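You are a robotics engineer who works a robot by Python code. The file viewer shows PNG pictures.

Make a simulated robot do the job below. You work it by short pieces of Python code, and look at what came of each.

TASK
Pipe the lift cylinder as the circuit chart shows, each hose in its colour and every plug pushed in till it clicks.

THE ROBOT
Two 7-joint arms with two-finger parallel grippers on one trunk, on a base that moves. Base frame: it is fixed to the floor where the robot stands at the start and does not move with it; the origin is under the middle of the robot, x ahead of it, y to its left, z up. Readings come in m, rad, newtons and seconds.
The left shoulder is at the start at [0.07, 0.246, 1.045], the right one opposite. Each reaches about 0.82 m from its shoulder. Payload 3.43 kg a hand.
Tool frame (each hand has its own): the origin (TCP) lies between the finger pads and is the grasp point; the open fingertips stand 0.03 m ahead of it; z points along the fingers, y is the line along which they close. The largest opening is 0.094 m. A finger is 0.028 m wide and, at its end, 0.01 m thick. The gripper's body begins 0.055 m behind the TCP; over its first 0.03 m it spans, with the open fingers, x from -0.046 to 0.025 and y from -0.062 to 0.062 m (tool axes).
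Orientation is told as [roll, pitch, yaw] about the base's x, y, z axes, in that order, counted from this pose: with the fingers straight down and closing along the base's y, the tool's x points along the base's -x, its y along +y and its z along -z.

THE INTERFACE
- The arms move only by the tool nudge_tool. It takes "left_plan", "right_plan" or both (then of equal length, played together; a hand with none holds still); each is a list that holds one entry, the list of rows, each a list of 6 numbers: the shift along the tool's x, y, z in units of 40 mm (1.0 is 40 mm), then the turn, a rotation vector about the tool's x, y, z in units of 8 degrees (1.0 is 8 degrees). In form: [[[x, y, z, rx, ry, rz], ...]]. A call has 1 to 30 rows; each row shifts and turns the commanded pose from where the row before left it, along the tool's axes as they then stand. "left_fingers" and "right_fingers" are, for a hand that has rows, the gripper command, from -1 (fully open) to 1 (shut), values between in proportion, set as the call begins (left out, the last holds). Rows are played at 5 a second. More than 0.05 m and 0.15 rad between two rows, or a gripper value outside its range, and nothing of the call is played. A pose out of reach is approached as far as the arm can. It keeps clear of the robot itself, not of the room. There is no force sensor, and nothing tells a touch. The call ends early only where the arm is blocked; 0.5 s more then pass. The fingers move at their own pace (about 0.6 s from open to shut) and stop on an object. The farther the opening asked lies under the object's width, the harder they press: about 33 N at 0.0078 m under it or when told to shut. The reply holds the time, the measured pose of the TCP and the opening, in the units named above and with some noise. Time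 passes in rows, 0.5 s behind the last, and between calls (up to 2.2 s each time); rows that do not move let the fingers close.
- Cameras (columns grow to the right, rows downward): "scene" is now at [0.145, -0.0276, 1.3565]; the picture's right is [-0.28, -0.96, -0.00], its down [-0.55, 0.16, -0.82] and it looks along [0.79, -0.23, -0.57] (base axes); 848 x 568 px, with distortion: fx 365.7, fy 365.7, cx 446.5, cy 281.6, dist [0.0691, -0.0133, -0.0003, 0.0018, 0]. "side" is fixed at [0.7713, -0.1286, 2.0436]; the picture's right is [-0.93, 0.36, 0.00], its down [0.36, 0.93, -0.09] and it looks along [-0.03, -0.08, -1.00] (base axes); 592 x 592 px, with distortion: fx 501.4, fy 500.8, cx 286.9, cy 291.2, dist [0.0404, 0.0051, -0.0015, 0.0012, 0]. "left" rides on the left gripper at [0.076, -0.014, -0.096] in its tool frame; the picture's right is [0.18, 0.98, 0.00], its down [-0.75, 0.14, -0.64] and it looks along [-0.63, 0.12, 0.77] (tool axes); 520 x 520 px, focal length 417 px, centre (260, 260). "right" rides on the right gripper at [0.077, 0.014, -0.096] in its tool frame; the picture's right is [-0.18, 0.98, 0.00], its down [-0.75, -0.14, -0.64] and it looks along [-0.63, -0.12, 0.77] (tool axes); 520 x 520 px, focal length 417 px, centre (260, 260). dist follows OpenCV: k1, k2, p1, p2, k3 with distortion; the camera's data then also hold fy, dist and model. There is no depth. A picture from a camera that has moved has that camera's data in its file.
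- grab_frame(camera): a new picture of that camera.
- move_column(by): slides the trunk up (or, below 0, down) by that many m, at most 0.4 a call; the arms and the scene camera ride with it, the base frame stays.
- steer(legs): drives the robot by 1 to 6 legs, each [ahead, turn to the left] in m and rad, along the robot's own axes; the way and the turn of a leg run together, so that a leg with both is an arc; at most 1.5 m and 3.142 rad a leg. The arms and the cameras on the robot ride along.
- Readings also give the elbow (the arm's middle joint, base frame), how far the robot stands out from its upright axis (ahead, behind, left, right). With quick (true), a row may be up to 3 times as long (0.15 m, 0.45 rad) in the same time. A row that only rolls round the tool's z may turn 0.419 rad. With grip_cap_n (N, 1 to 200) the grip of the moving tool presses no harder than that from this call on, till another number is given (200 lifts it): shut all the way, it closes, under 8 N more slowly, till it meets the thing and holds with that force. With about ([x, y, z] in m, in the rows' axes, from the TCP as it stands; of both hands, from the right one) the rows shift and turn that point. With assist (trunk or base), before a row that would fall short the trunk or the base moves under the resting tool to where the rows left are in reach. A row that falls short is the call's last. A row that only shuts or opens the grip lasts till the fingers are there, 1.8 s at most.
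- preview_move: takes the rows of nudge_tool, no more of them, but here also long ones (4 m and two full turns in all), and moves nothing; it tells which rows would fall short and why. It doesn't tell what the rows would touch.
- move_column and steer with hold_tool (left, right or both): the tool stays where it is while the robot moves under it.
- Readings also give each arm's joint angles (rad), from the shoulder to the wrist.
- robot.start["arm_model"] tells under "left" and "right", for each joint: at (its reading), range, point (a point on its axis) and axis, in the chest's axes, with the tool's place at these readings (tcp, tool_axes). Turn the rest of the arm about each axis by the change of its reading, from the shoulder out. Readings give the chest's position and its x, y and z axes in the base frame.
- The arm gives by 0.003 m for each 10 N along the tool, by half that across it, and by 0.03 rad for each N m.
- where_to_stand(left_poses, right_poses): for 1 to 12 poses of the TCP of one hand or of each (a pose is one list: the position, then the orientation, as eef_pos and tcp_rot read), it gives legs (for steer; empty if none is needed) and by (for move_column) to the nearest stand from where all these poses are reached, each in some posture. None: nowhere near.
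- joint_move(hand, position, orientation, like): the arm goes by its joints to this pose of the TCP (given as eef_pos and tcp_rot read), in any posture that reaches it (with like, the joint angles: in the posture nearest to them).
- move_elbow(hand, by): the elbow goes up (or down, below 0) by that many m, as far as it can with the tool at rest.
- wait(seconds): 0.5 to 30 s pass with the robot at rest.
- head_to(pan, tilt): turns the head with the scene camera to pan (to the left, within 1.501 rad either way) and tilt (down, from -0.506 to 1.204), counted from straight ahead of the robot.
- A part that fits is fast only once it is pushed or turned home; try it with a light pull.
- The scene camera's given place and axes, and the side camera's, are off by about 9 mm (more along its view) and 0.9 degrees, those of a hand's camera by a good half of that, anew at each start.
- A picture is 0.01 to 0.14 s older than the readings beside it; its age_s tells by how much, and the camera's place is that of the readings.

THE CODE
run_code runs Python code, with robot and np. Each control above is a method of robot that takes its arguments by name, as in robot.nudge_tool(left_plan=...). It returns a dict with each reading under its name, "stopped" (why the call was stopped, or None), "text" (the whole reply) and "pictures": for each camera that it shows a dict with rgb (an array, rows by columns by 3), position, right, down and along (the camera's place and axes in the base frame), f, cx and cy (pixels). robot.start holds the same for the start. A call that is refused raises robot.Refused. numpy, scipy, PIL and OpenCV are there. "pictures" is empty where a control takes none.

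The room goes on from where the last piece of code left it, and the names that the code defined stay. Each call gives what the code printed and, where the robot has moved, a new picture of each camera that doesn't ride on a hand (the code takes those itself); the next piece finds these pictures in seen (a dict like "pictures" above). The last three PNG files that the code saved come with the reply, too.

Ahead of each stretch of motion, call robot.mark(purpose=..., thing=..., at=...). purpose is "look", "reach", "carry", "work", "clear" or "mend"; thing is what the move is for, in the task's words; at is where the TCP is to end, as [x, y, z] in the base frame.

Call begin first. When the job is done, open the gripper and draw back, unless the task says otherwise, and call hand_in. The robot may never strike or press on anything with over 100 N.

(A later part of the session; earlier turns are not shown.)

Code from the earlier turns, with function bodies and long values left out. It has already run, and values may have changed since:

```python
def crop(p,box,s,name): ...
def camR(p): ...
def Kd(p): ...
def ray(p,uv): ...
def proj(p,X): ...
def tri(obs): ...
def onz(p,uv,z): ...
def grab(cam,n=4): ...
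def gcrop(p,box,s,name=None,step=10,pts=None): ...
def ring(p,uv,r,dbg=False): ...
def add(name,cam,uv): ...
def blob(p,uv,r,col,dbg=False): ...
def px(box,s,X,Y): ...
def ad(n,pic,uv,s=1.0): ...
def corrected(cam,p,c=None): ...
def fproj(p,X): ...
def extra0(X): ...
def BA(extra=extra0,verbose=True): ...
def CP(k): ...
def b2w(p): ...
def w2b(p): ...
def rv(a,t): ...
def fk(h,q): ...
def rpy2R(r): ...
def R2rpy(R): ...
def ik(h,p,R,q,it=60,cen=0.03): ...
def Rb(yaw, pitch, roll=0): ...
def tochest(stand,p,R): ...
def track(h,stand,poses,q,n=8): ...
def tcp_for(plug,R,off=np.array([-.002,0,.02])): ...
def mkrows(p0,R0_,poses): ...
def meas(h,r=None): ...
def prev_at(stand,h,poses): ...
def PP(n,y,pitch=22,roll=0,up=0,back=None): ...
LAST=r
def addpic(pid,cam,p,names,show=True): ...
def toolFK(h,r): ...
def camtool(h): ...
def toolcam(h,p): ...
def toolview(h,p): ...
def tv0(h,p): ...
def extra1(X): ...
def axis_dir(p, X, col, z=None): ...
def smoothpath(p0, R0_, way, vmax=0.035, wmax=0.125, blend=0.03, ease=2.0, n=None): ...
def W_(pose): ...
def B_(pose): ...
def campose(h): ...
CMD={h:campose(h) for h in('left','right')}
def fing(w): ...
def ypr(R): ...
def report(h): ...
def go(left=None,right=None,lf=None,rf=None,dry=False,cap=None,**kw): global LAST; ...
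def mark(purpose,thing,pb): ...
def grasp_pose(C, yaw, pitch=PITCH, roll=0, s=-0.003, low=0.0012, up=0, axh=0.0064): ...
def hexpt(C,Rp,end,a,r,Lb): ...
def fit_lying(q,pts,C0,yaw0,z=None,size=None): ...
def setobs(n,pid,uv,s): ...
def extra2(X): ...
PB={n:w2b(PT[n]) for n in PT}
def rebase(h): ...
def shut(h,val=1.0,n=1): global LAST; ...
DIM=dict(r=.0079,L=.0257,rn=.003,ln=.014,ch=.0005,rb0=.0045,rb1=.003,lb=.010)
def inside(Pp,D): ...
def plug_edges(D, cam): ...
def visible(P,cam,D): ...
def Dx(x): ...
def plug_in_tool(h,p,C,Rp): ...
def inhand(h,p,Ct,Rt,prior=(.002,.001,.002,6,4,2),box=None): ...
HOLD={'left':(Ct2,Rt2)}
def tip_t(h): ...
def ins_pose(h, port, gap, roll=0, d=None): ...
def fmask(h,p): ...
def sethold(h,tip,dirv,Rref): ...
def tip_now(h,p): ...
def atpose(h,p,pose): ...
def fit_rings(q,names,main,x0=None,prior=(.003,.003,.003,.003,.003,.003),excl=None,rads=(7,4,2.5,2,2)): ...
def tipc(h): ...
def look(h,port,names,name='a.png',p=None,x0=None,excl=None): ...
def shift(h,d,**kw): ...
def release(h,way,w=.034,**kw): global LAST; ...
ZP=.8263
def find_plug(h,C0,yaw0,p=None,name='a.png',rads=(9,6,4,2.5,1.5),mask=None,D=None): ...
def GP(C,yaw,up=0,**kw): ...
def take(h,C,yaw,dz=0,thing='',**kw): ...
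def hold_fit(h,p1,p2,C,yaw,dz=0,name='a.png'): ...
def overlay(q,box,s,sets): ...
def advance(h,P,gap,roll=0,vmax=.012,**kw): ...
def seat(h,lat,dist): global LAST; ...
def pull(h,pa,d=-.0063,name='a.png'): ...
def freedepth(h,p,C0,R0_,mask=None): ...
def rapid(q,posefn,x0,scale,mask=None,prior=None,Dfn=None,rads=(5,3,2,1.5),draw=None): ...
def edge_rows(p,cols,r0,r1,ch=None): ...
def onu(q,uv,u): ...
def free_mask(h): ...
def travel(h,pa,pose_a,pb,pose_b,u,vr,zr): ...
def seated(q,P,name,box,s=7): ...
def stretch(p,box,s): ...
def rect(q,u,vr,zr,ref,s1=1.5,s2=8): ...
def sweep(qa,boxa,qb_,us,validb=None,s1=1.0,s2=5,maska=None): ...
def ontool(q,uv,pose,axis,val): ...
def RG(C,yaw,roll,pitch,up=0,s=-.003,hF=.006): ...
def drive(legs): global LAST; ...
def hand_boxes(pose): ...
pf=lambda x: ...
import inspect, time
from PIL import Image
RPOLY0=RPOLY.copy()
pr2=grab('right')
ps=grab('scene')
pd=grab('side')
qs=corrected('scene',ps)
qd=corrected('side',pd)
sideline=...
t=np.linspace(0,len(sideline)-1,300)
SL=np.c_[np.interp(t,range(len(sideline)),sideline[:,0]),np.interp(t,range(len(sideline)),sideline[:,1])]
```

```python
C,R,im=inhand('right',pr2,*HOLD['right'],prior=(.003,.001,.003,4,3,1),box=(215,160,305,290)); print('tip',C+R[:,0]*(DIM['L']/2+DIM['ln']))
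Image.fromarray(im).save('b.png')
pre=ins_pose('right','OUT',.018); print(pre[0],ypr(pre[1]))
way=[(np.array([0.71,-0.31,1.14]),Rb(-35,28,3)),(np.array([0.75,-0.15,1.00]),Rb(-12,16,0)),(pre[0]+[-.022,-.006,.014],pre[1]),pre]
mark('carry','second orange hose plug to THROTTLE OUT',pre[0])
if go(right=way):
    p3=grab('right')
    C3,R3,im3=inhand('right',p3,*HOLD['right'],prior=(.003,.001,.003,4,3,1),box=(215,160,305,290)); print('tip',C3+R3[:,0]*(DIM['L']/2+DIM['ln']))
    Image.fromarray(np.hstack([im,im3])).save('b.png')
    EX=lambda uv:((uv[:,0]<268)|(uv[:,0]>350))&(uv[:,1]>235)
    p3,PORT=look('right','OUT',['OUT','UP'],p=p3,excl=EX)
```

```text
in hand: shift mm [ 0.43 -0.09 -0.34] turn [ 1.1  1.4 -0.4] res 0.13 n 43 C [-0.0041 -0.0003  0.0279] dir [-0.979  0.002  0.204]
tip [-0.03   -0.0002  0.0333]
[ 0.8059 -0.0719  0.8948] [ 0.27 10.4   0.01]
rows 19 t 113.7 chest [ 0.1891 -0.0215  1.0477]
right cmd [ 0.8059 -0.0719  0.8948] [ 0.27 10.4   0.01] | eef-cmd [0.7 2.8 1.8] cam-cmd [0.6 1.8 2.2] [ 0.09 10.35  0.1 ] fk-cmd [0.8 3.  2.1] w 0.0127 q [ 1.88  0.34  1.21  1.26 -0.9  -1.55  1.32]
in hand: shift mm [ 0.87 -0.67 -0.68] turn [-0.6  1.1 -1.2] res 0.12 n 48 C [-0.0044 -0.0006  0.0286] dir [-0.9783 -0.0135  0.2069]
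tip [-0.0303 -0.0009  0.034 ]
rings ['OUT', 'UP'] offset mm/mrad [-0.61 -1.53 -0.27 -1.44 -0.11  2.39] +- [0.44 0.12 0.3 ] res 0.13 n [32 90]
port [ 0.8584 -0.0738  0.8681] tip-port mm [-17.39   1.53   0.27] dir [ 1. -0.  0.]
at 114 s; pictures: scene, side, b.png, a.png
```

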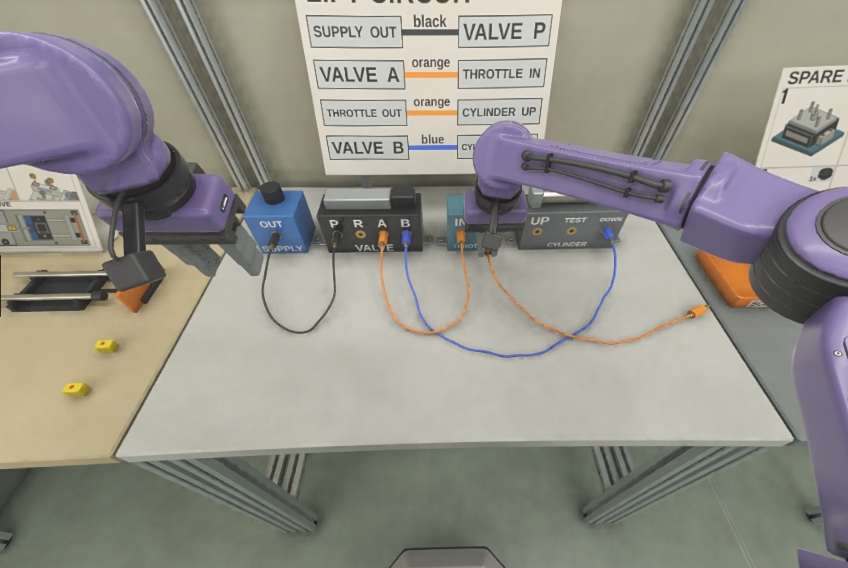

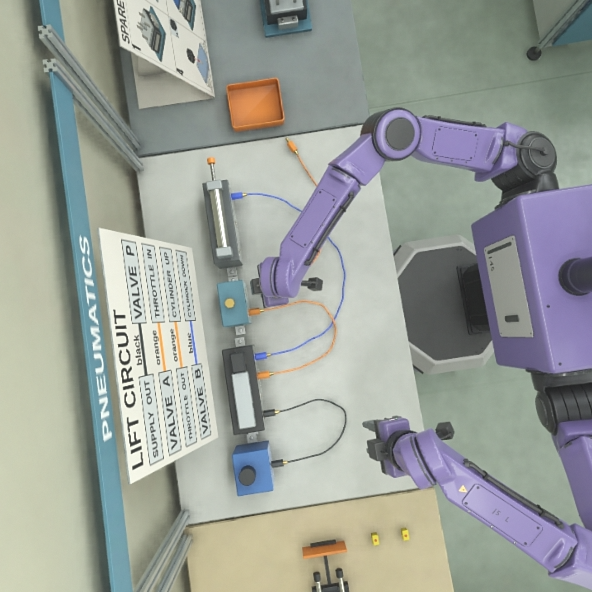

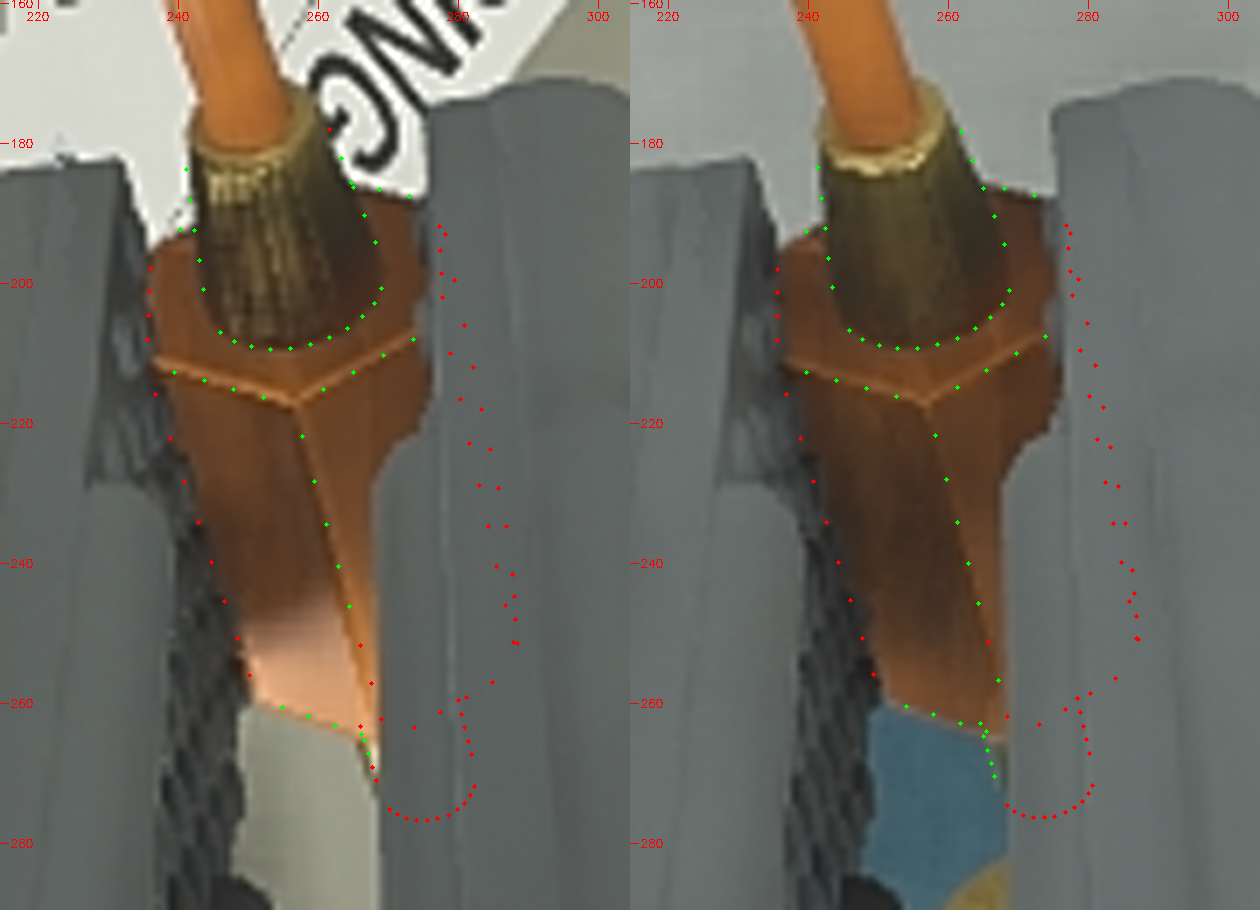

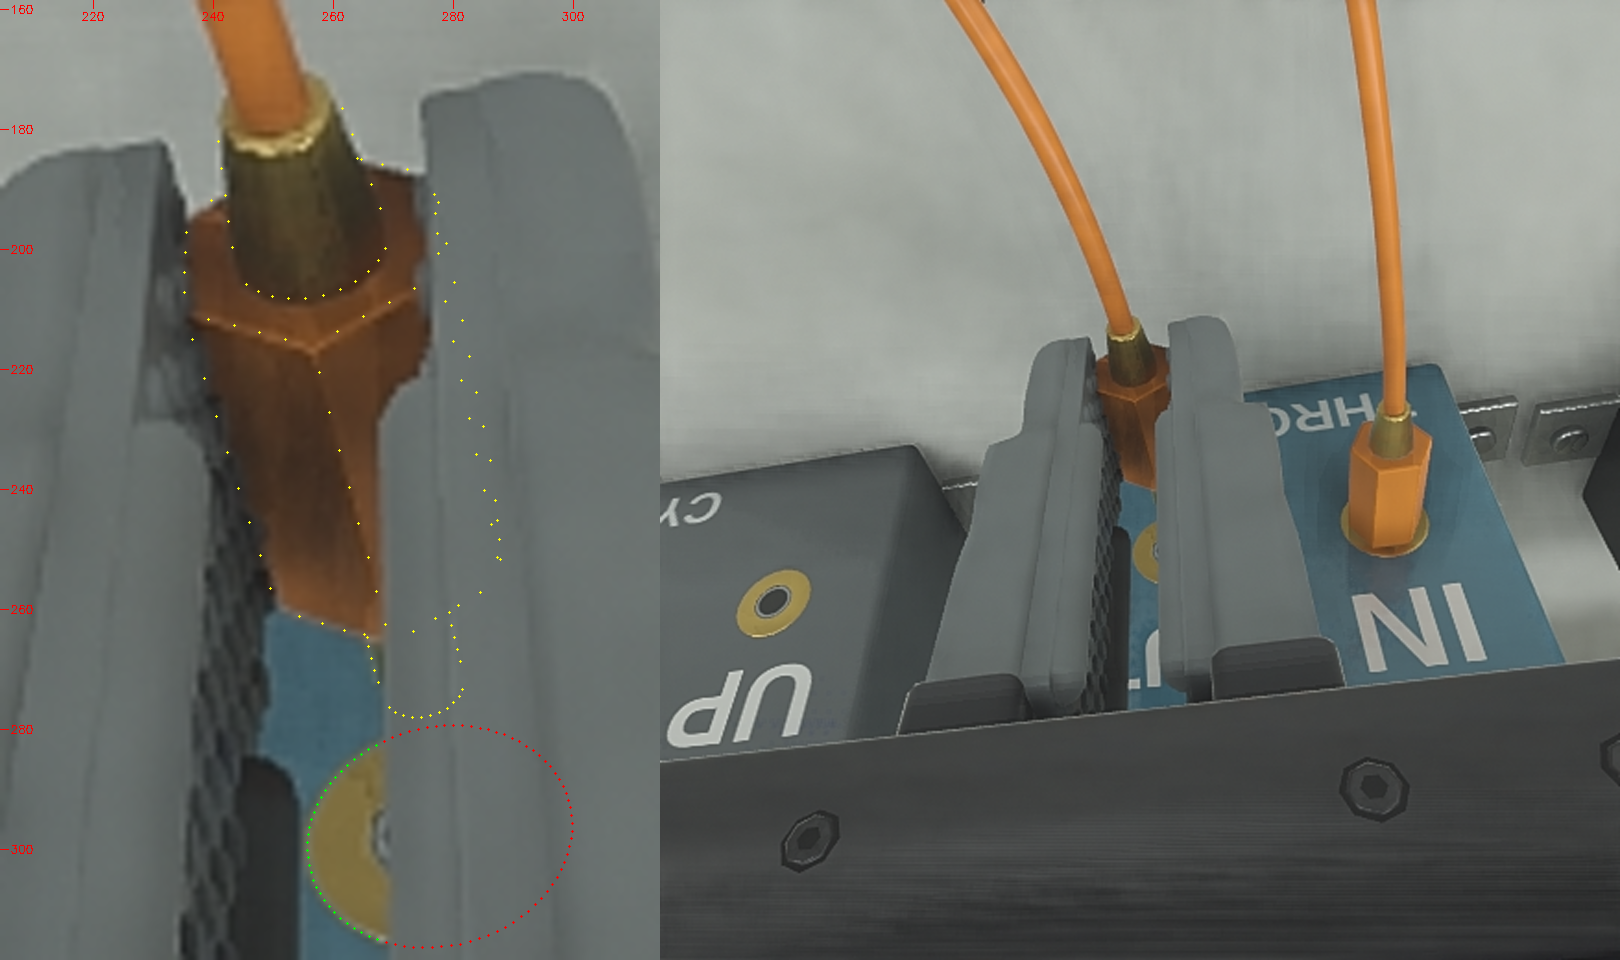

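```python
sethold('right',[-.0302,-.0005,.0336],[-.9787,-.002,.205],R3)
EX=lambda uv:((uv[:,0]<268)|((uv[:,0]>350)&(uv[:,1]>283)))&(uv[:,1]>235)
p3,PORT=look('right','OUT',['OUT','UP','IN'],p=p3,excl=EX)
mark('work','push the orange plug into THROTTLE OUT',ins_pose('right',PORT,-.0125)[0])
if advance('right',PORT,.003):
    EX=lambda uv:((uv[:,0]<268)&(uv[:,1]>265)|(uv[:,0]<200)|((uv[:,0]>360)&(uv[:,1]>262)))
    p4,PORT2=look('right','OUT',['OUT','UP','IN'],excl=EX,x0=np.r_[PORT-PB['OUT'],0,0,0])
```

```text
rings ['OUT', 'UP', 'IN'] offset mm/mrad [-0.34 -1.61 -0.51 -3.17 -0.51  0.79] +- [0.17 0.05 0.11] res 0.13 n [32 90 43]
port [ 0.8587 -0.0738  0.8679] tip-port mm [-17.03   1.59  -0.72] dir [ 0.9997  0.0027 -0.025 ]
rows 3 t 114.6 chest [ 0.1891 -0.0214  1.0477]
right cmd [ 0.8193 -0.0734  0.8946] [ 0.11 11.83  0.  ] | eef-cmd [-1.9  1.9 -0.9] cam-cmd [-1.   0.9  1.2] [ 0.18 11.78 -0.07] fk-cmd [-0.6  1.9  0.9] w 0.0127 q [ 1.87  0.32  1.2   1.23 -0.92 -1.52  1.29]
rings ['OUT', 'UP', 'IN'] offset mm/mrad [ 1.01 -0.54  0.47 -2.36 -0.21 -1.83] +- [0.15 0.05 0.1 ] res 0.12 n [28 90 45]
port [ 0.8601 -0.0728  0.8689] tip-port mm [-4.36 -1.08 -0.99] dir [ 1. -0.  0.]
at 115 s; pictures: scene, side, a.png
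```

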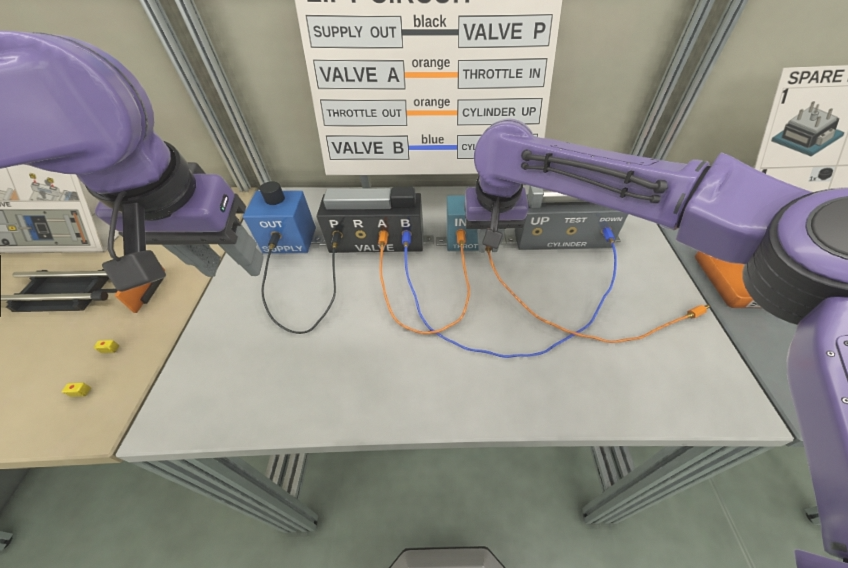

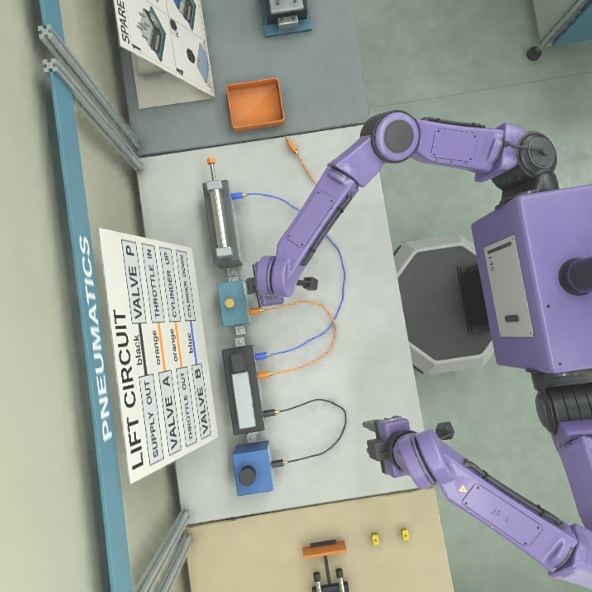

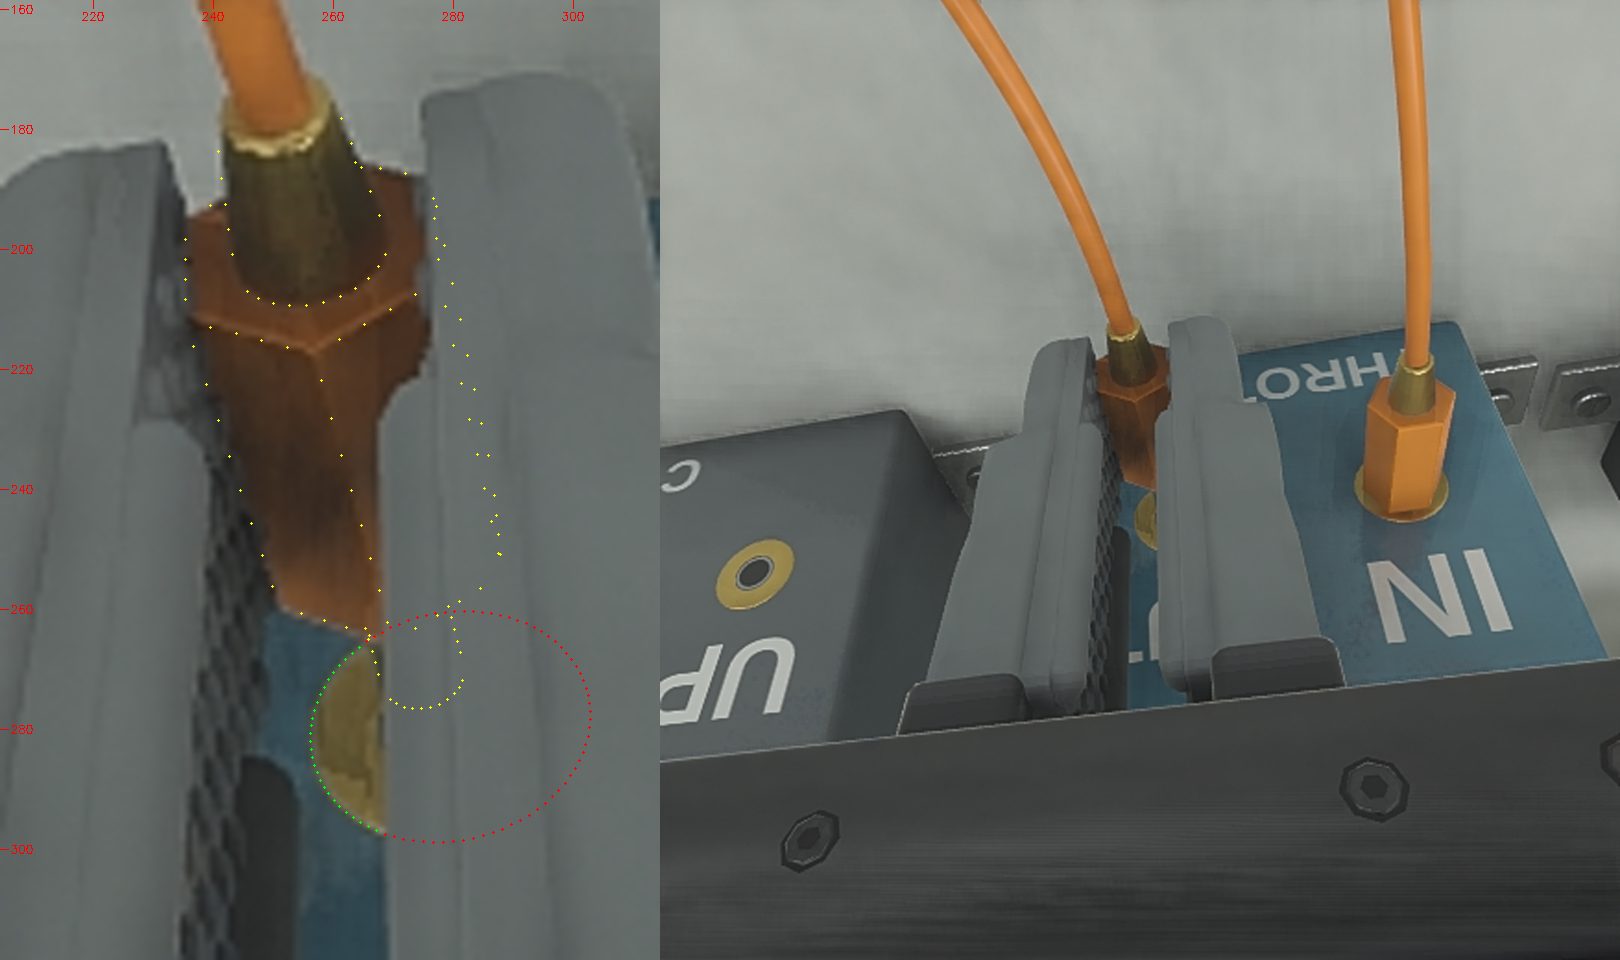

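```python
c4=CMD['right']
seat('right',(.00095,.0009),.0044+.0125+.004)
p5=grab('right')
q=atpose('right',p5,CMD['right'])
EX=lambda uv:((uv[:,0]<200)|((uv[:,0]>360)&(uv[:,1]>236)))
p5,P5=look('right','OUT',['UP','IN'],p=p5,excl=EX,x0=[.004,-.0005,.0005,0,0,0])
```

```text
None 116.2 [0.1869, -0.0222, 1.0453]
right cmd [ 0.8402 -0.0725  0.8955] [ 0.11 11.83  0.  ] | eef-cmd [-3.9  1.2  1.1] cam-cmd [-4.7  1.7  2.3] [ 0.18 11.24 -0.16] fk-cmd [-4.2  1.1  0.6] w 0.0127 q [ 1.83  0.26  1.23  1.08 -0.89 -1.57  1.23]
rings ['UP', 'IN'] offset mm/mrad [ 4.44 -0.63  0.06  0.85 -1.21  1.38] +- [0.19 0.08 0.14] res 0.12 n [90 37]
port [ 0.8635 -0.0729  0.8685] tip-port mm [13.12 -0.03  0.33] dir [ 1. -0.  0.]
at 116 s; pictures: scene, side, a.png
```

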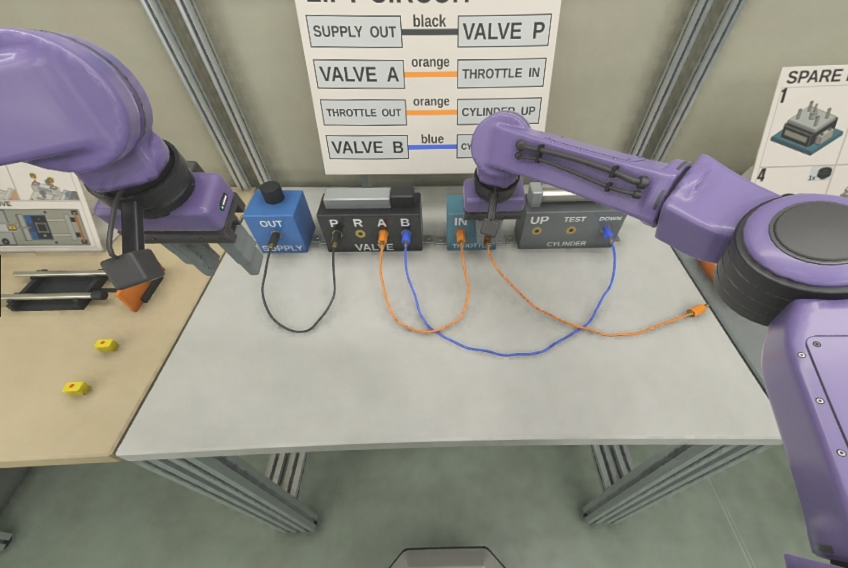

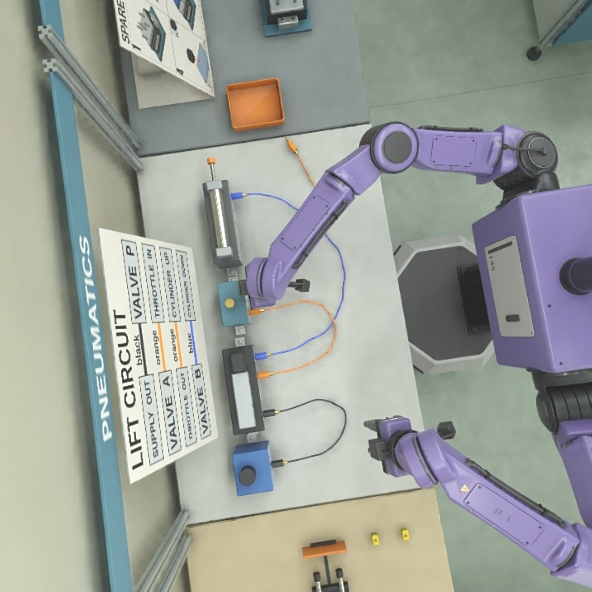

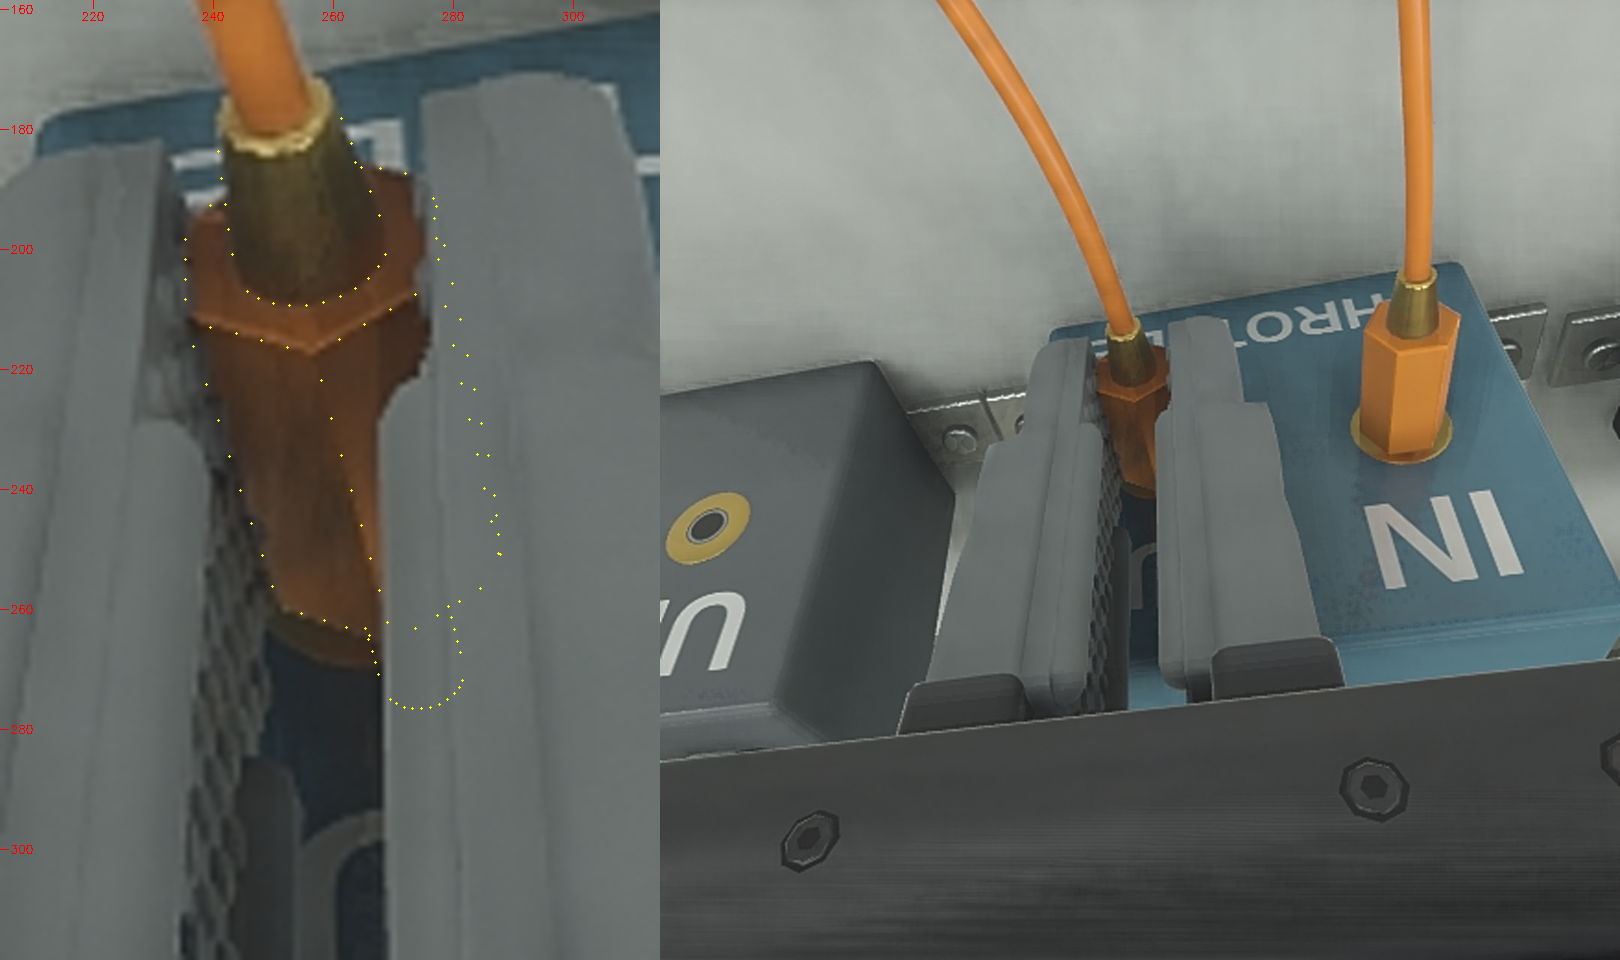

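```python
mark('work','light pull on the orange plug in THROTTLE OUT',B_(CMD['right'])[0]+[-.0063,0,0])
p6=pull('right',p5,d=-.0063)
p6,P6=look('right','OUT',['UP','IN'],p=p6,excl=EX,x0=[-.001,-.0005,.0005,0,0,0],name='c.png')
```

```text
rows 4 t 117.4 chest [ 0.1892 -0.0214  1.0467]
right cmd [ 0.8339 -0.0725  0.8955] [ 0.11 11.83  0.  ] | eef-cmd [2.  1.  0.6] cam-cmd [1.4 2.2 1.8] [ 0.19 12.17 -0.02] fk-cmd [1.7 1.5 1.8] w 0.0127 q [ 1.84  0.28  1.22  1.12 -0.91 -1.54  1.24]
rings ['UP', 'IN'] offset mm/mrad [-1.96 -0.61  0.29  0.37  0.99  0.41] +- [0.18 0.08 0.13] res 0.14 n [90 38]
port [ 0.8571 -0.0728  0.8687] tip-port mm [13.21 -0.05  0.09] dir [ 1. -0.  0.]
at 117 s; pictures: scene, side, a.png, b.png, c.png
```

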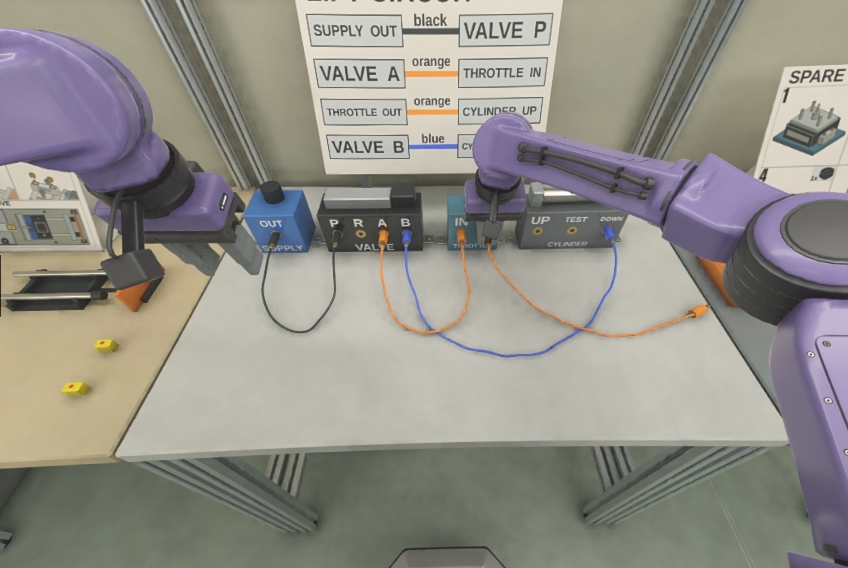

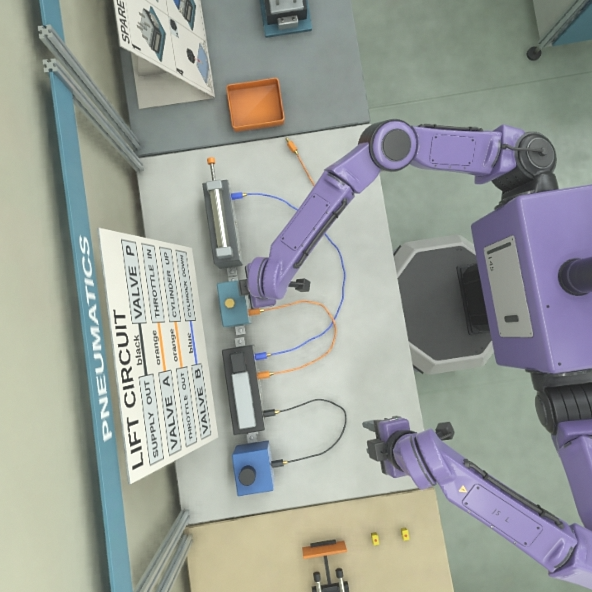

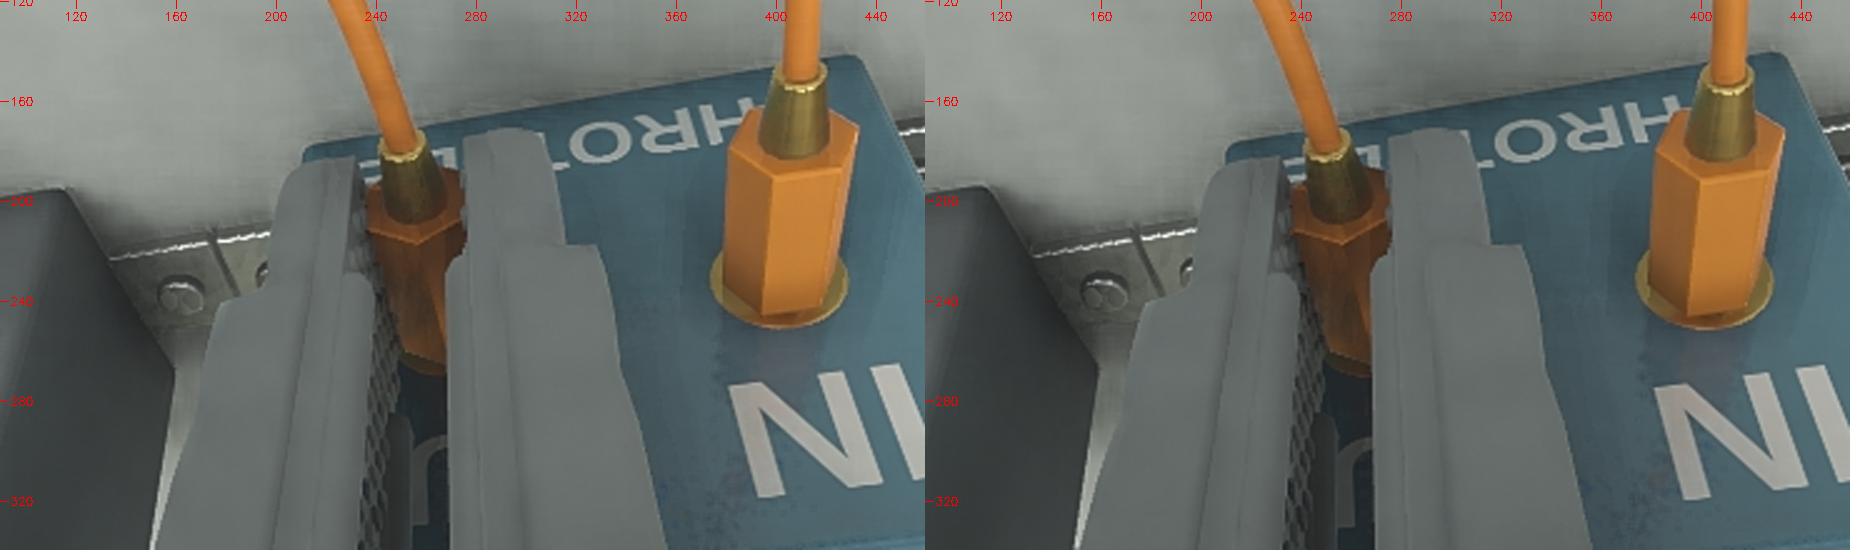

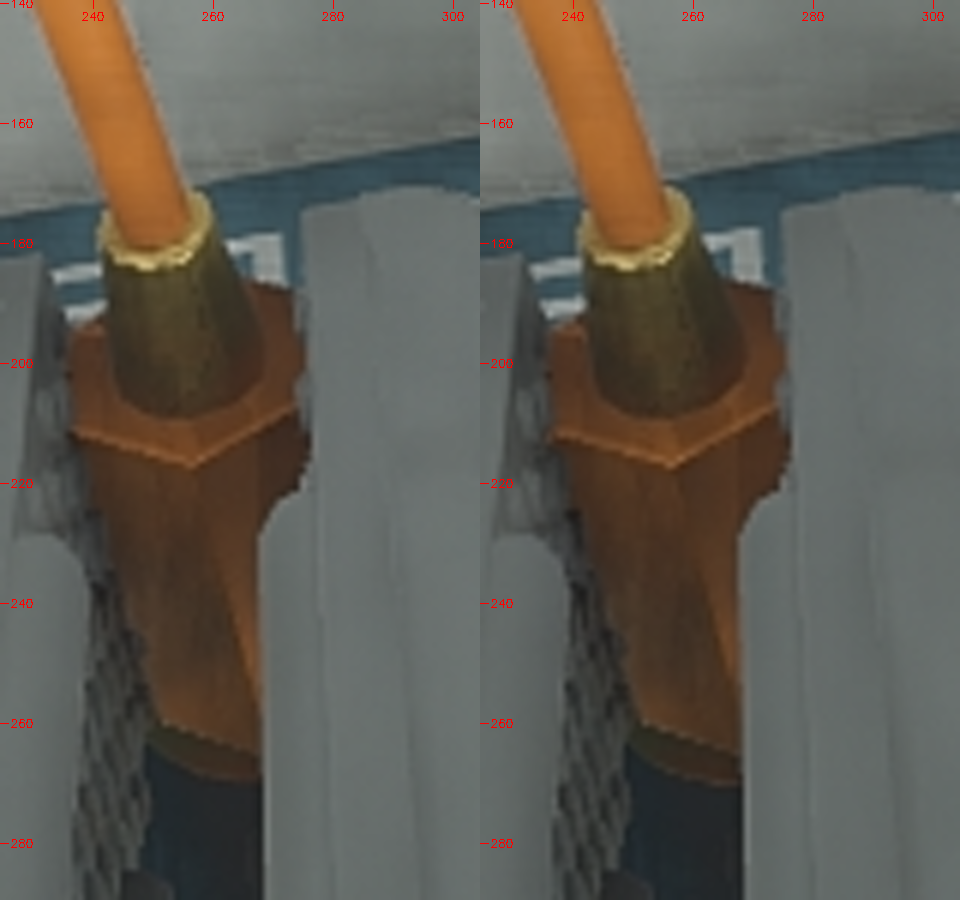

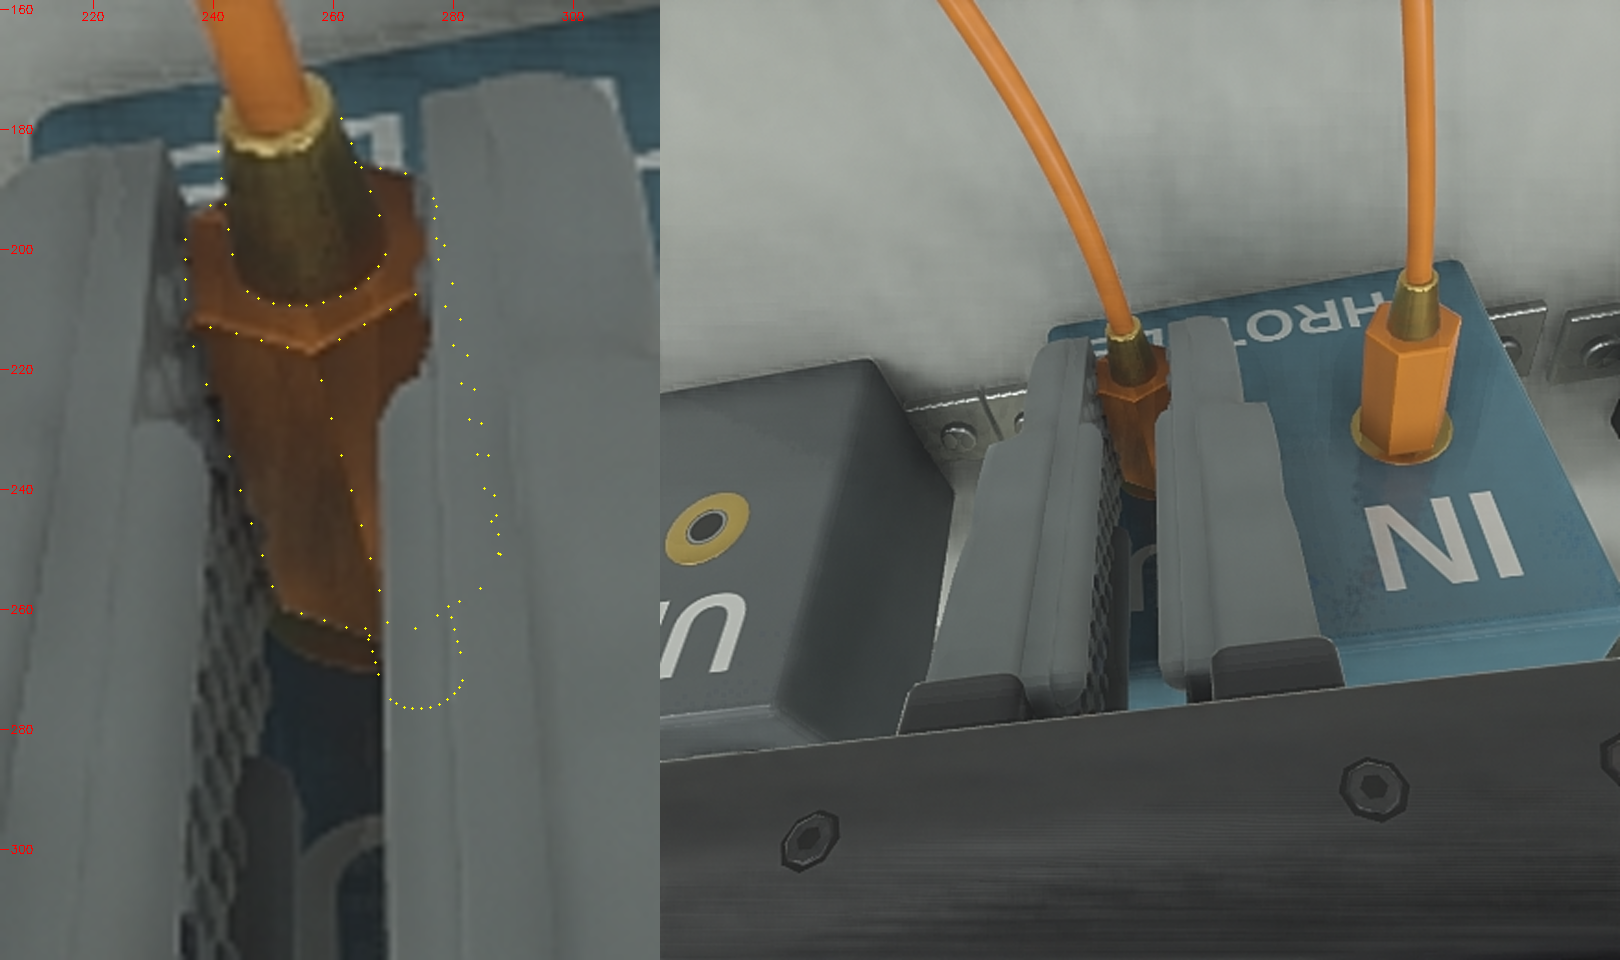

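```python
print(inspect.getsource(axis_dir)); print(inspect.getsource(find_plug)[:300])
ps=grab('scene'); pd=grab('side'); qs=corrected('scene',ps); qd=corrected('side',pd)
a=blob(qs,(698,312),14,'orange'); b=blob(qd,(293,147),10,'orange')
X,e=tri([(qs,a),(qd,b)]); print(a,b,w2b(X),e, w2b(onz(qs,a,ZP)),w2b(onz(qd,b,ZP)))
Ctail=w2b(onz(qd,b,ZP))
print(axis_dir(qs,b2w(Ctail),0),axis_dir(qd,b2w(Ctail),0))
Image.fromarray(np.hstack([gcrop(ps,(650,280,740,350),9,step=10),gcrop(pd,(265,115,335,185),9,step=10)])).save('a.png')
```

```text
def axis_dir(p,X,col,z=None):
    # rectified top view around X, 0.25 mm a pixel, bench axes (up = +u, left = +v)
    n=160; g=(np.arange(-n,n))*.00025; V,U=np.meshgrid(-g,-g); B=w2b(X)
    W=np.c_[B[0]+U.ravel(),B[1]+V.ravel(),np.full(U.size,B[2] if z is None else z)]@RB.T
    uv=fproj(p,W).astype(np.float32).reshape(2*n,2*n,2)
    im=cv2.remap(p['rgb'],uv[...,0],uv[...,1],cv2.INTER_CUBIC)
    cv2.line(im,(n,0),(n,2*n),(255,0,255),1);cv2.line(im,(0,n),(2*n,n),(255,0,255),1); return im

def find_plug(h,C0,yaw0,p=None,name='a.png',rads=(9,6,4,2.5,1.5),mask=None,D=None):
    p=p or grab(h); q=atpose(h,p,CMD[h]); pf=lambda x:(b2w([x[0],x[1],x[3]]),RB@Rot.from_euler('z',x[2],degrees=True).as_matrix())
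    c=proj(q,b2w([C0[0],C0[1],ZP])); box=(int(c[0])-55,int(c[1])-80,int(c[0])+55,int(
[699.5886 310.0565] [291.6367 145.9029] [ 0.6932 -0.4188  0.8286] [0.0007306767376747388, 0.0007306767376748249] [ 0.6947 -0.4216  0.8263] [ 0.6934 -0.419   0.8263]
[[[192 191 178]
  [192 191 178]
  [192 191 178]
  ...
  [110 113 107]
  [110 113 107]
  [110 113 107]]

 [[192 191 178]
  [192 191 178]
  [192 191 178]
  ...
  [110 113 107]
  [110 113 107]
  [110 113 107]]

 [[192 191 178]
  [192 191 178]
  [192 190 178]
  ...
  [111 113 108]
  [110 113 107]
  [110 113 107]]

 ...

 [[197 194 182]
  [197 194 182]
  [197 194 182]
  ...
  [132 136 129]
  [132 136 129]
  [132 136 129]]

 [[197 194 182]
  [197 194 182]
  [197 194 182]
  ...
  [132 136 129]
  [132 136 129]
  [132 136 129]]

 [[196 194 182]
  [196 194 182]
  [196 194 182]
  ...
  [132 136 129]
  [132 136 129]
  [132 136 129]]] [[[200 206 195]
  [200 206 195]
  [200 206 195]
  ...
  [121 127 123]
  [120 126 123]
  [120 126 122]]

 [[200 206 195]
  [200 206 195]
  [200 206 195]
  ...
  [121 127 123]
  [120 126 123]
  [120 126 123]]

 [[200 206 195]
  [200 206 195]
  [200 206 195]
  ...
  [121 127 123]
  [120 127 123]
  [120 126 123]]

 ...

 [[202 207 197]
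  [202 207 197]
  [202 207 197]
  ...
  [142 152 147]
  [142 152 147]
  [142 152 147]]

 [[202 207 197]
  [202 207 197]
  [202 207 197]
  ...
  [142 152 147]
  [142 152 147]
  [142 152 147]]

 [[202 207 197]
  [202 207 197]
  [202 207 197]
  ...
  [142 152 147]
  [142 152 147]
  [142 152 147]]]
at 117 s; pictures: a.png
```

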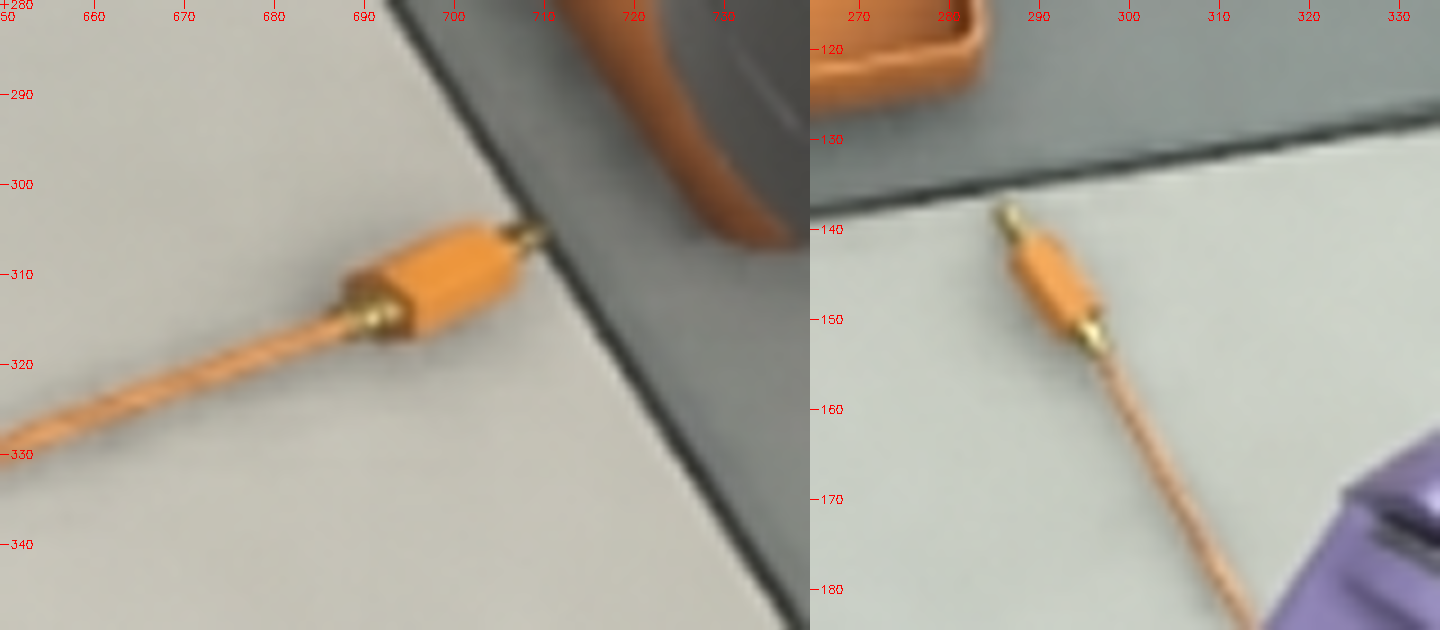

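```python
d1=w2b(onz(qd,(286,137.5),ZP))-w2b(onz(qd,(297,153.5),ZP)); d2=w2b(onz(qs,(710,304.7),ZP))-w2b(onz(qs,(688,315.5),ZP))
y1=np.degrees(np.arctan2(d1[1],d1[0])); y2=np.degrees(np.arctan2(d2[1],d2[0])); print(y1,y2)
yaw0=(y1+y2)/2; C0=np.array([.6936,-.4195,ZP])
RPOLY=RPOLY0.copy()
hv=GP(C0,yaw0,up=.035,s=-.004); c=B_(CMD['right'])
up=(c[0]+[-.012,0,.045],c[1])
mid=(np.array([.745,-.30,.95]),Rb(-40,14,0))
pv=go(right=[up,mid,hv],dry=True)
mark('clear','orange plug in THROTTLE OUT',up[0])
if release('right',[up],w=.034,ease=1.5):
    p7=grab('right')
    mark('reach','last plug of the second orange hose',hv[0])
    if go(right=[mid,hv],rf=fing(.04)):
        C,yaw,ph=find_plug('right',C0,yaw0)
    Image.fromarray(p7['rgb']).resize((1040,1040),Image.LANCZOS).save('r.png')
```

```text
-64.94484279691194 -64.73353198196105
rows 15 PREVIEW: every row is in reach
rows 4 t 118.9
right cmd [ 0.8219 -0.0725  0.9405] [ 0.11 11.83  0.  ] | eef-cmd [ 1.8  0.9 -0.5] cam-cmd [-0.4  0.4  0.6] [ 0.16 11.7   0.02] fk-cmd [ 0.1 -0.3  1.3] w 0.0336 q [ 1.92  0.31  1.24  1.17 -0.83 -1.64  1.29]
rows 13 t 122.0 chest [ 0.1887 -0.0218  1.0471]
right cmd [ 0.6888 -0.4093  0.8876] [-64.84  14.     0.  ] | eef-cmd [ 2.1  0.8 -0.5] cam-cmd [2.9 0.2 1.2] [-64.77  13.95  -0.12] fk-cmd [1.4 1.3 0.8] w 0.0397 q [ 2.3   1.21  0.78  1.8  -1.07 -1.74  2.17]
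plug [  0.6918  -0.4183 -65.2028   0.8263] res 0.48 n 98
at 122 s; pictures: scene, side, a.png, r.png
```

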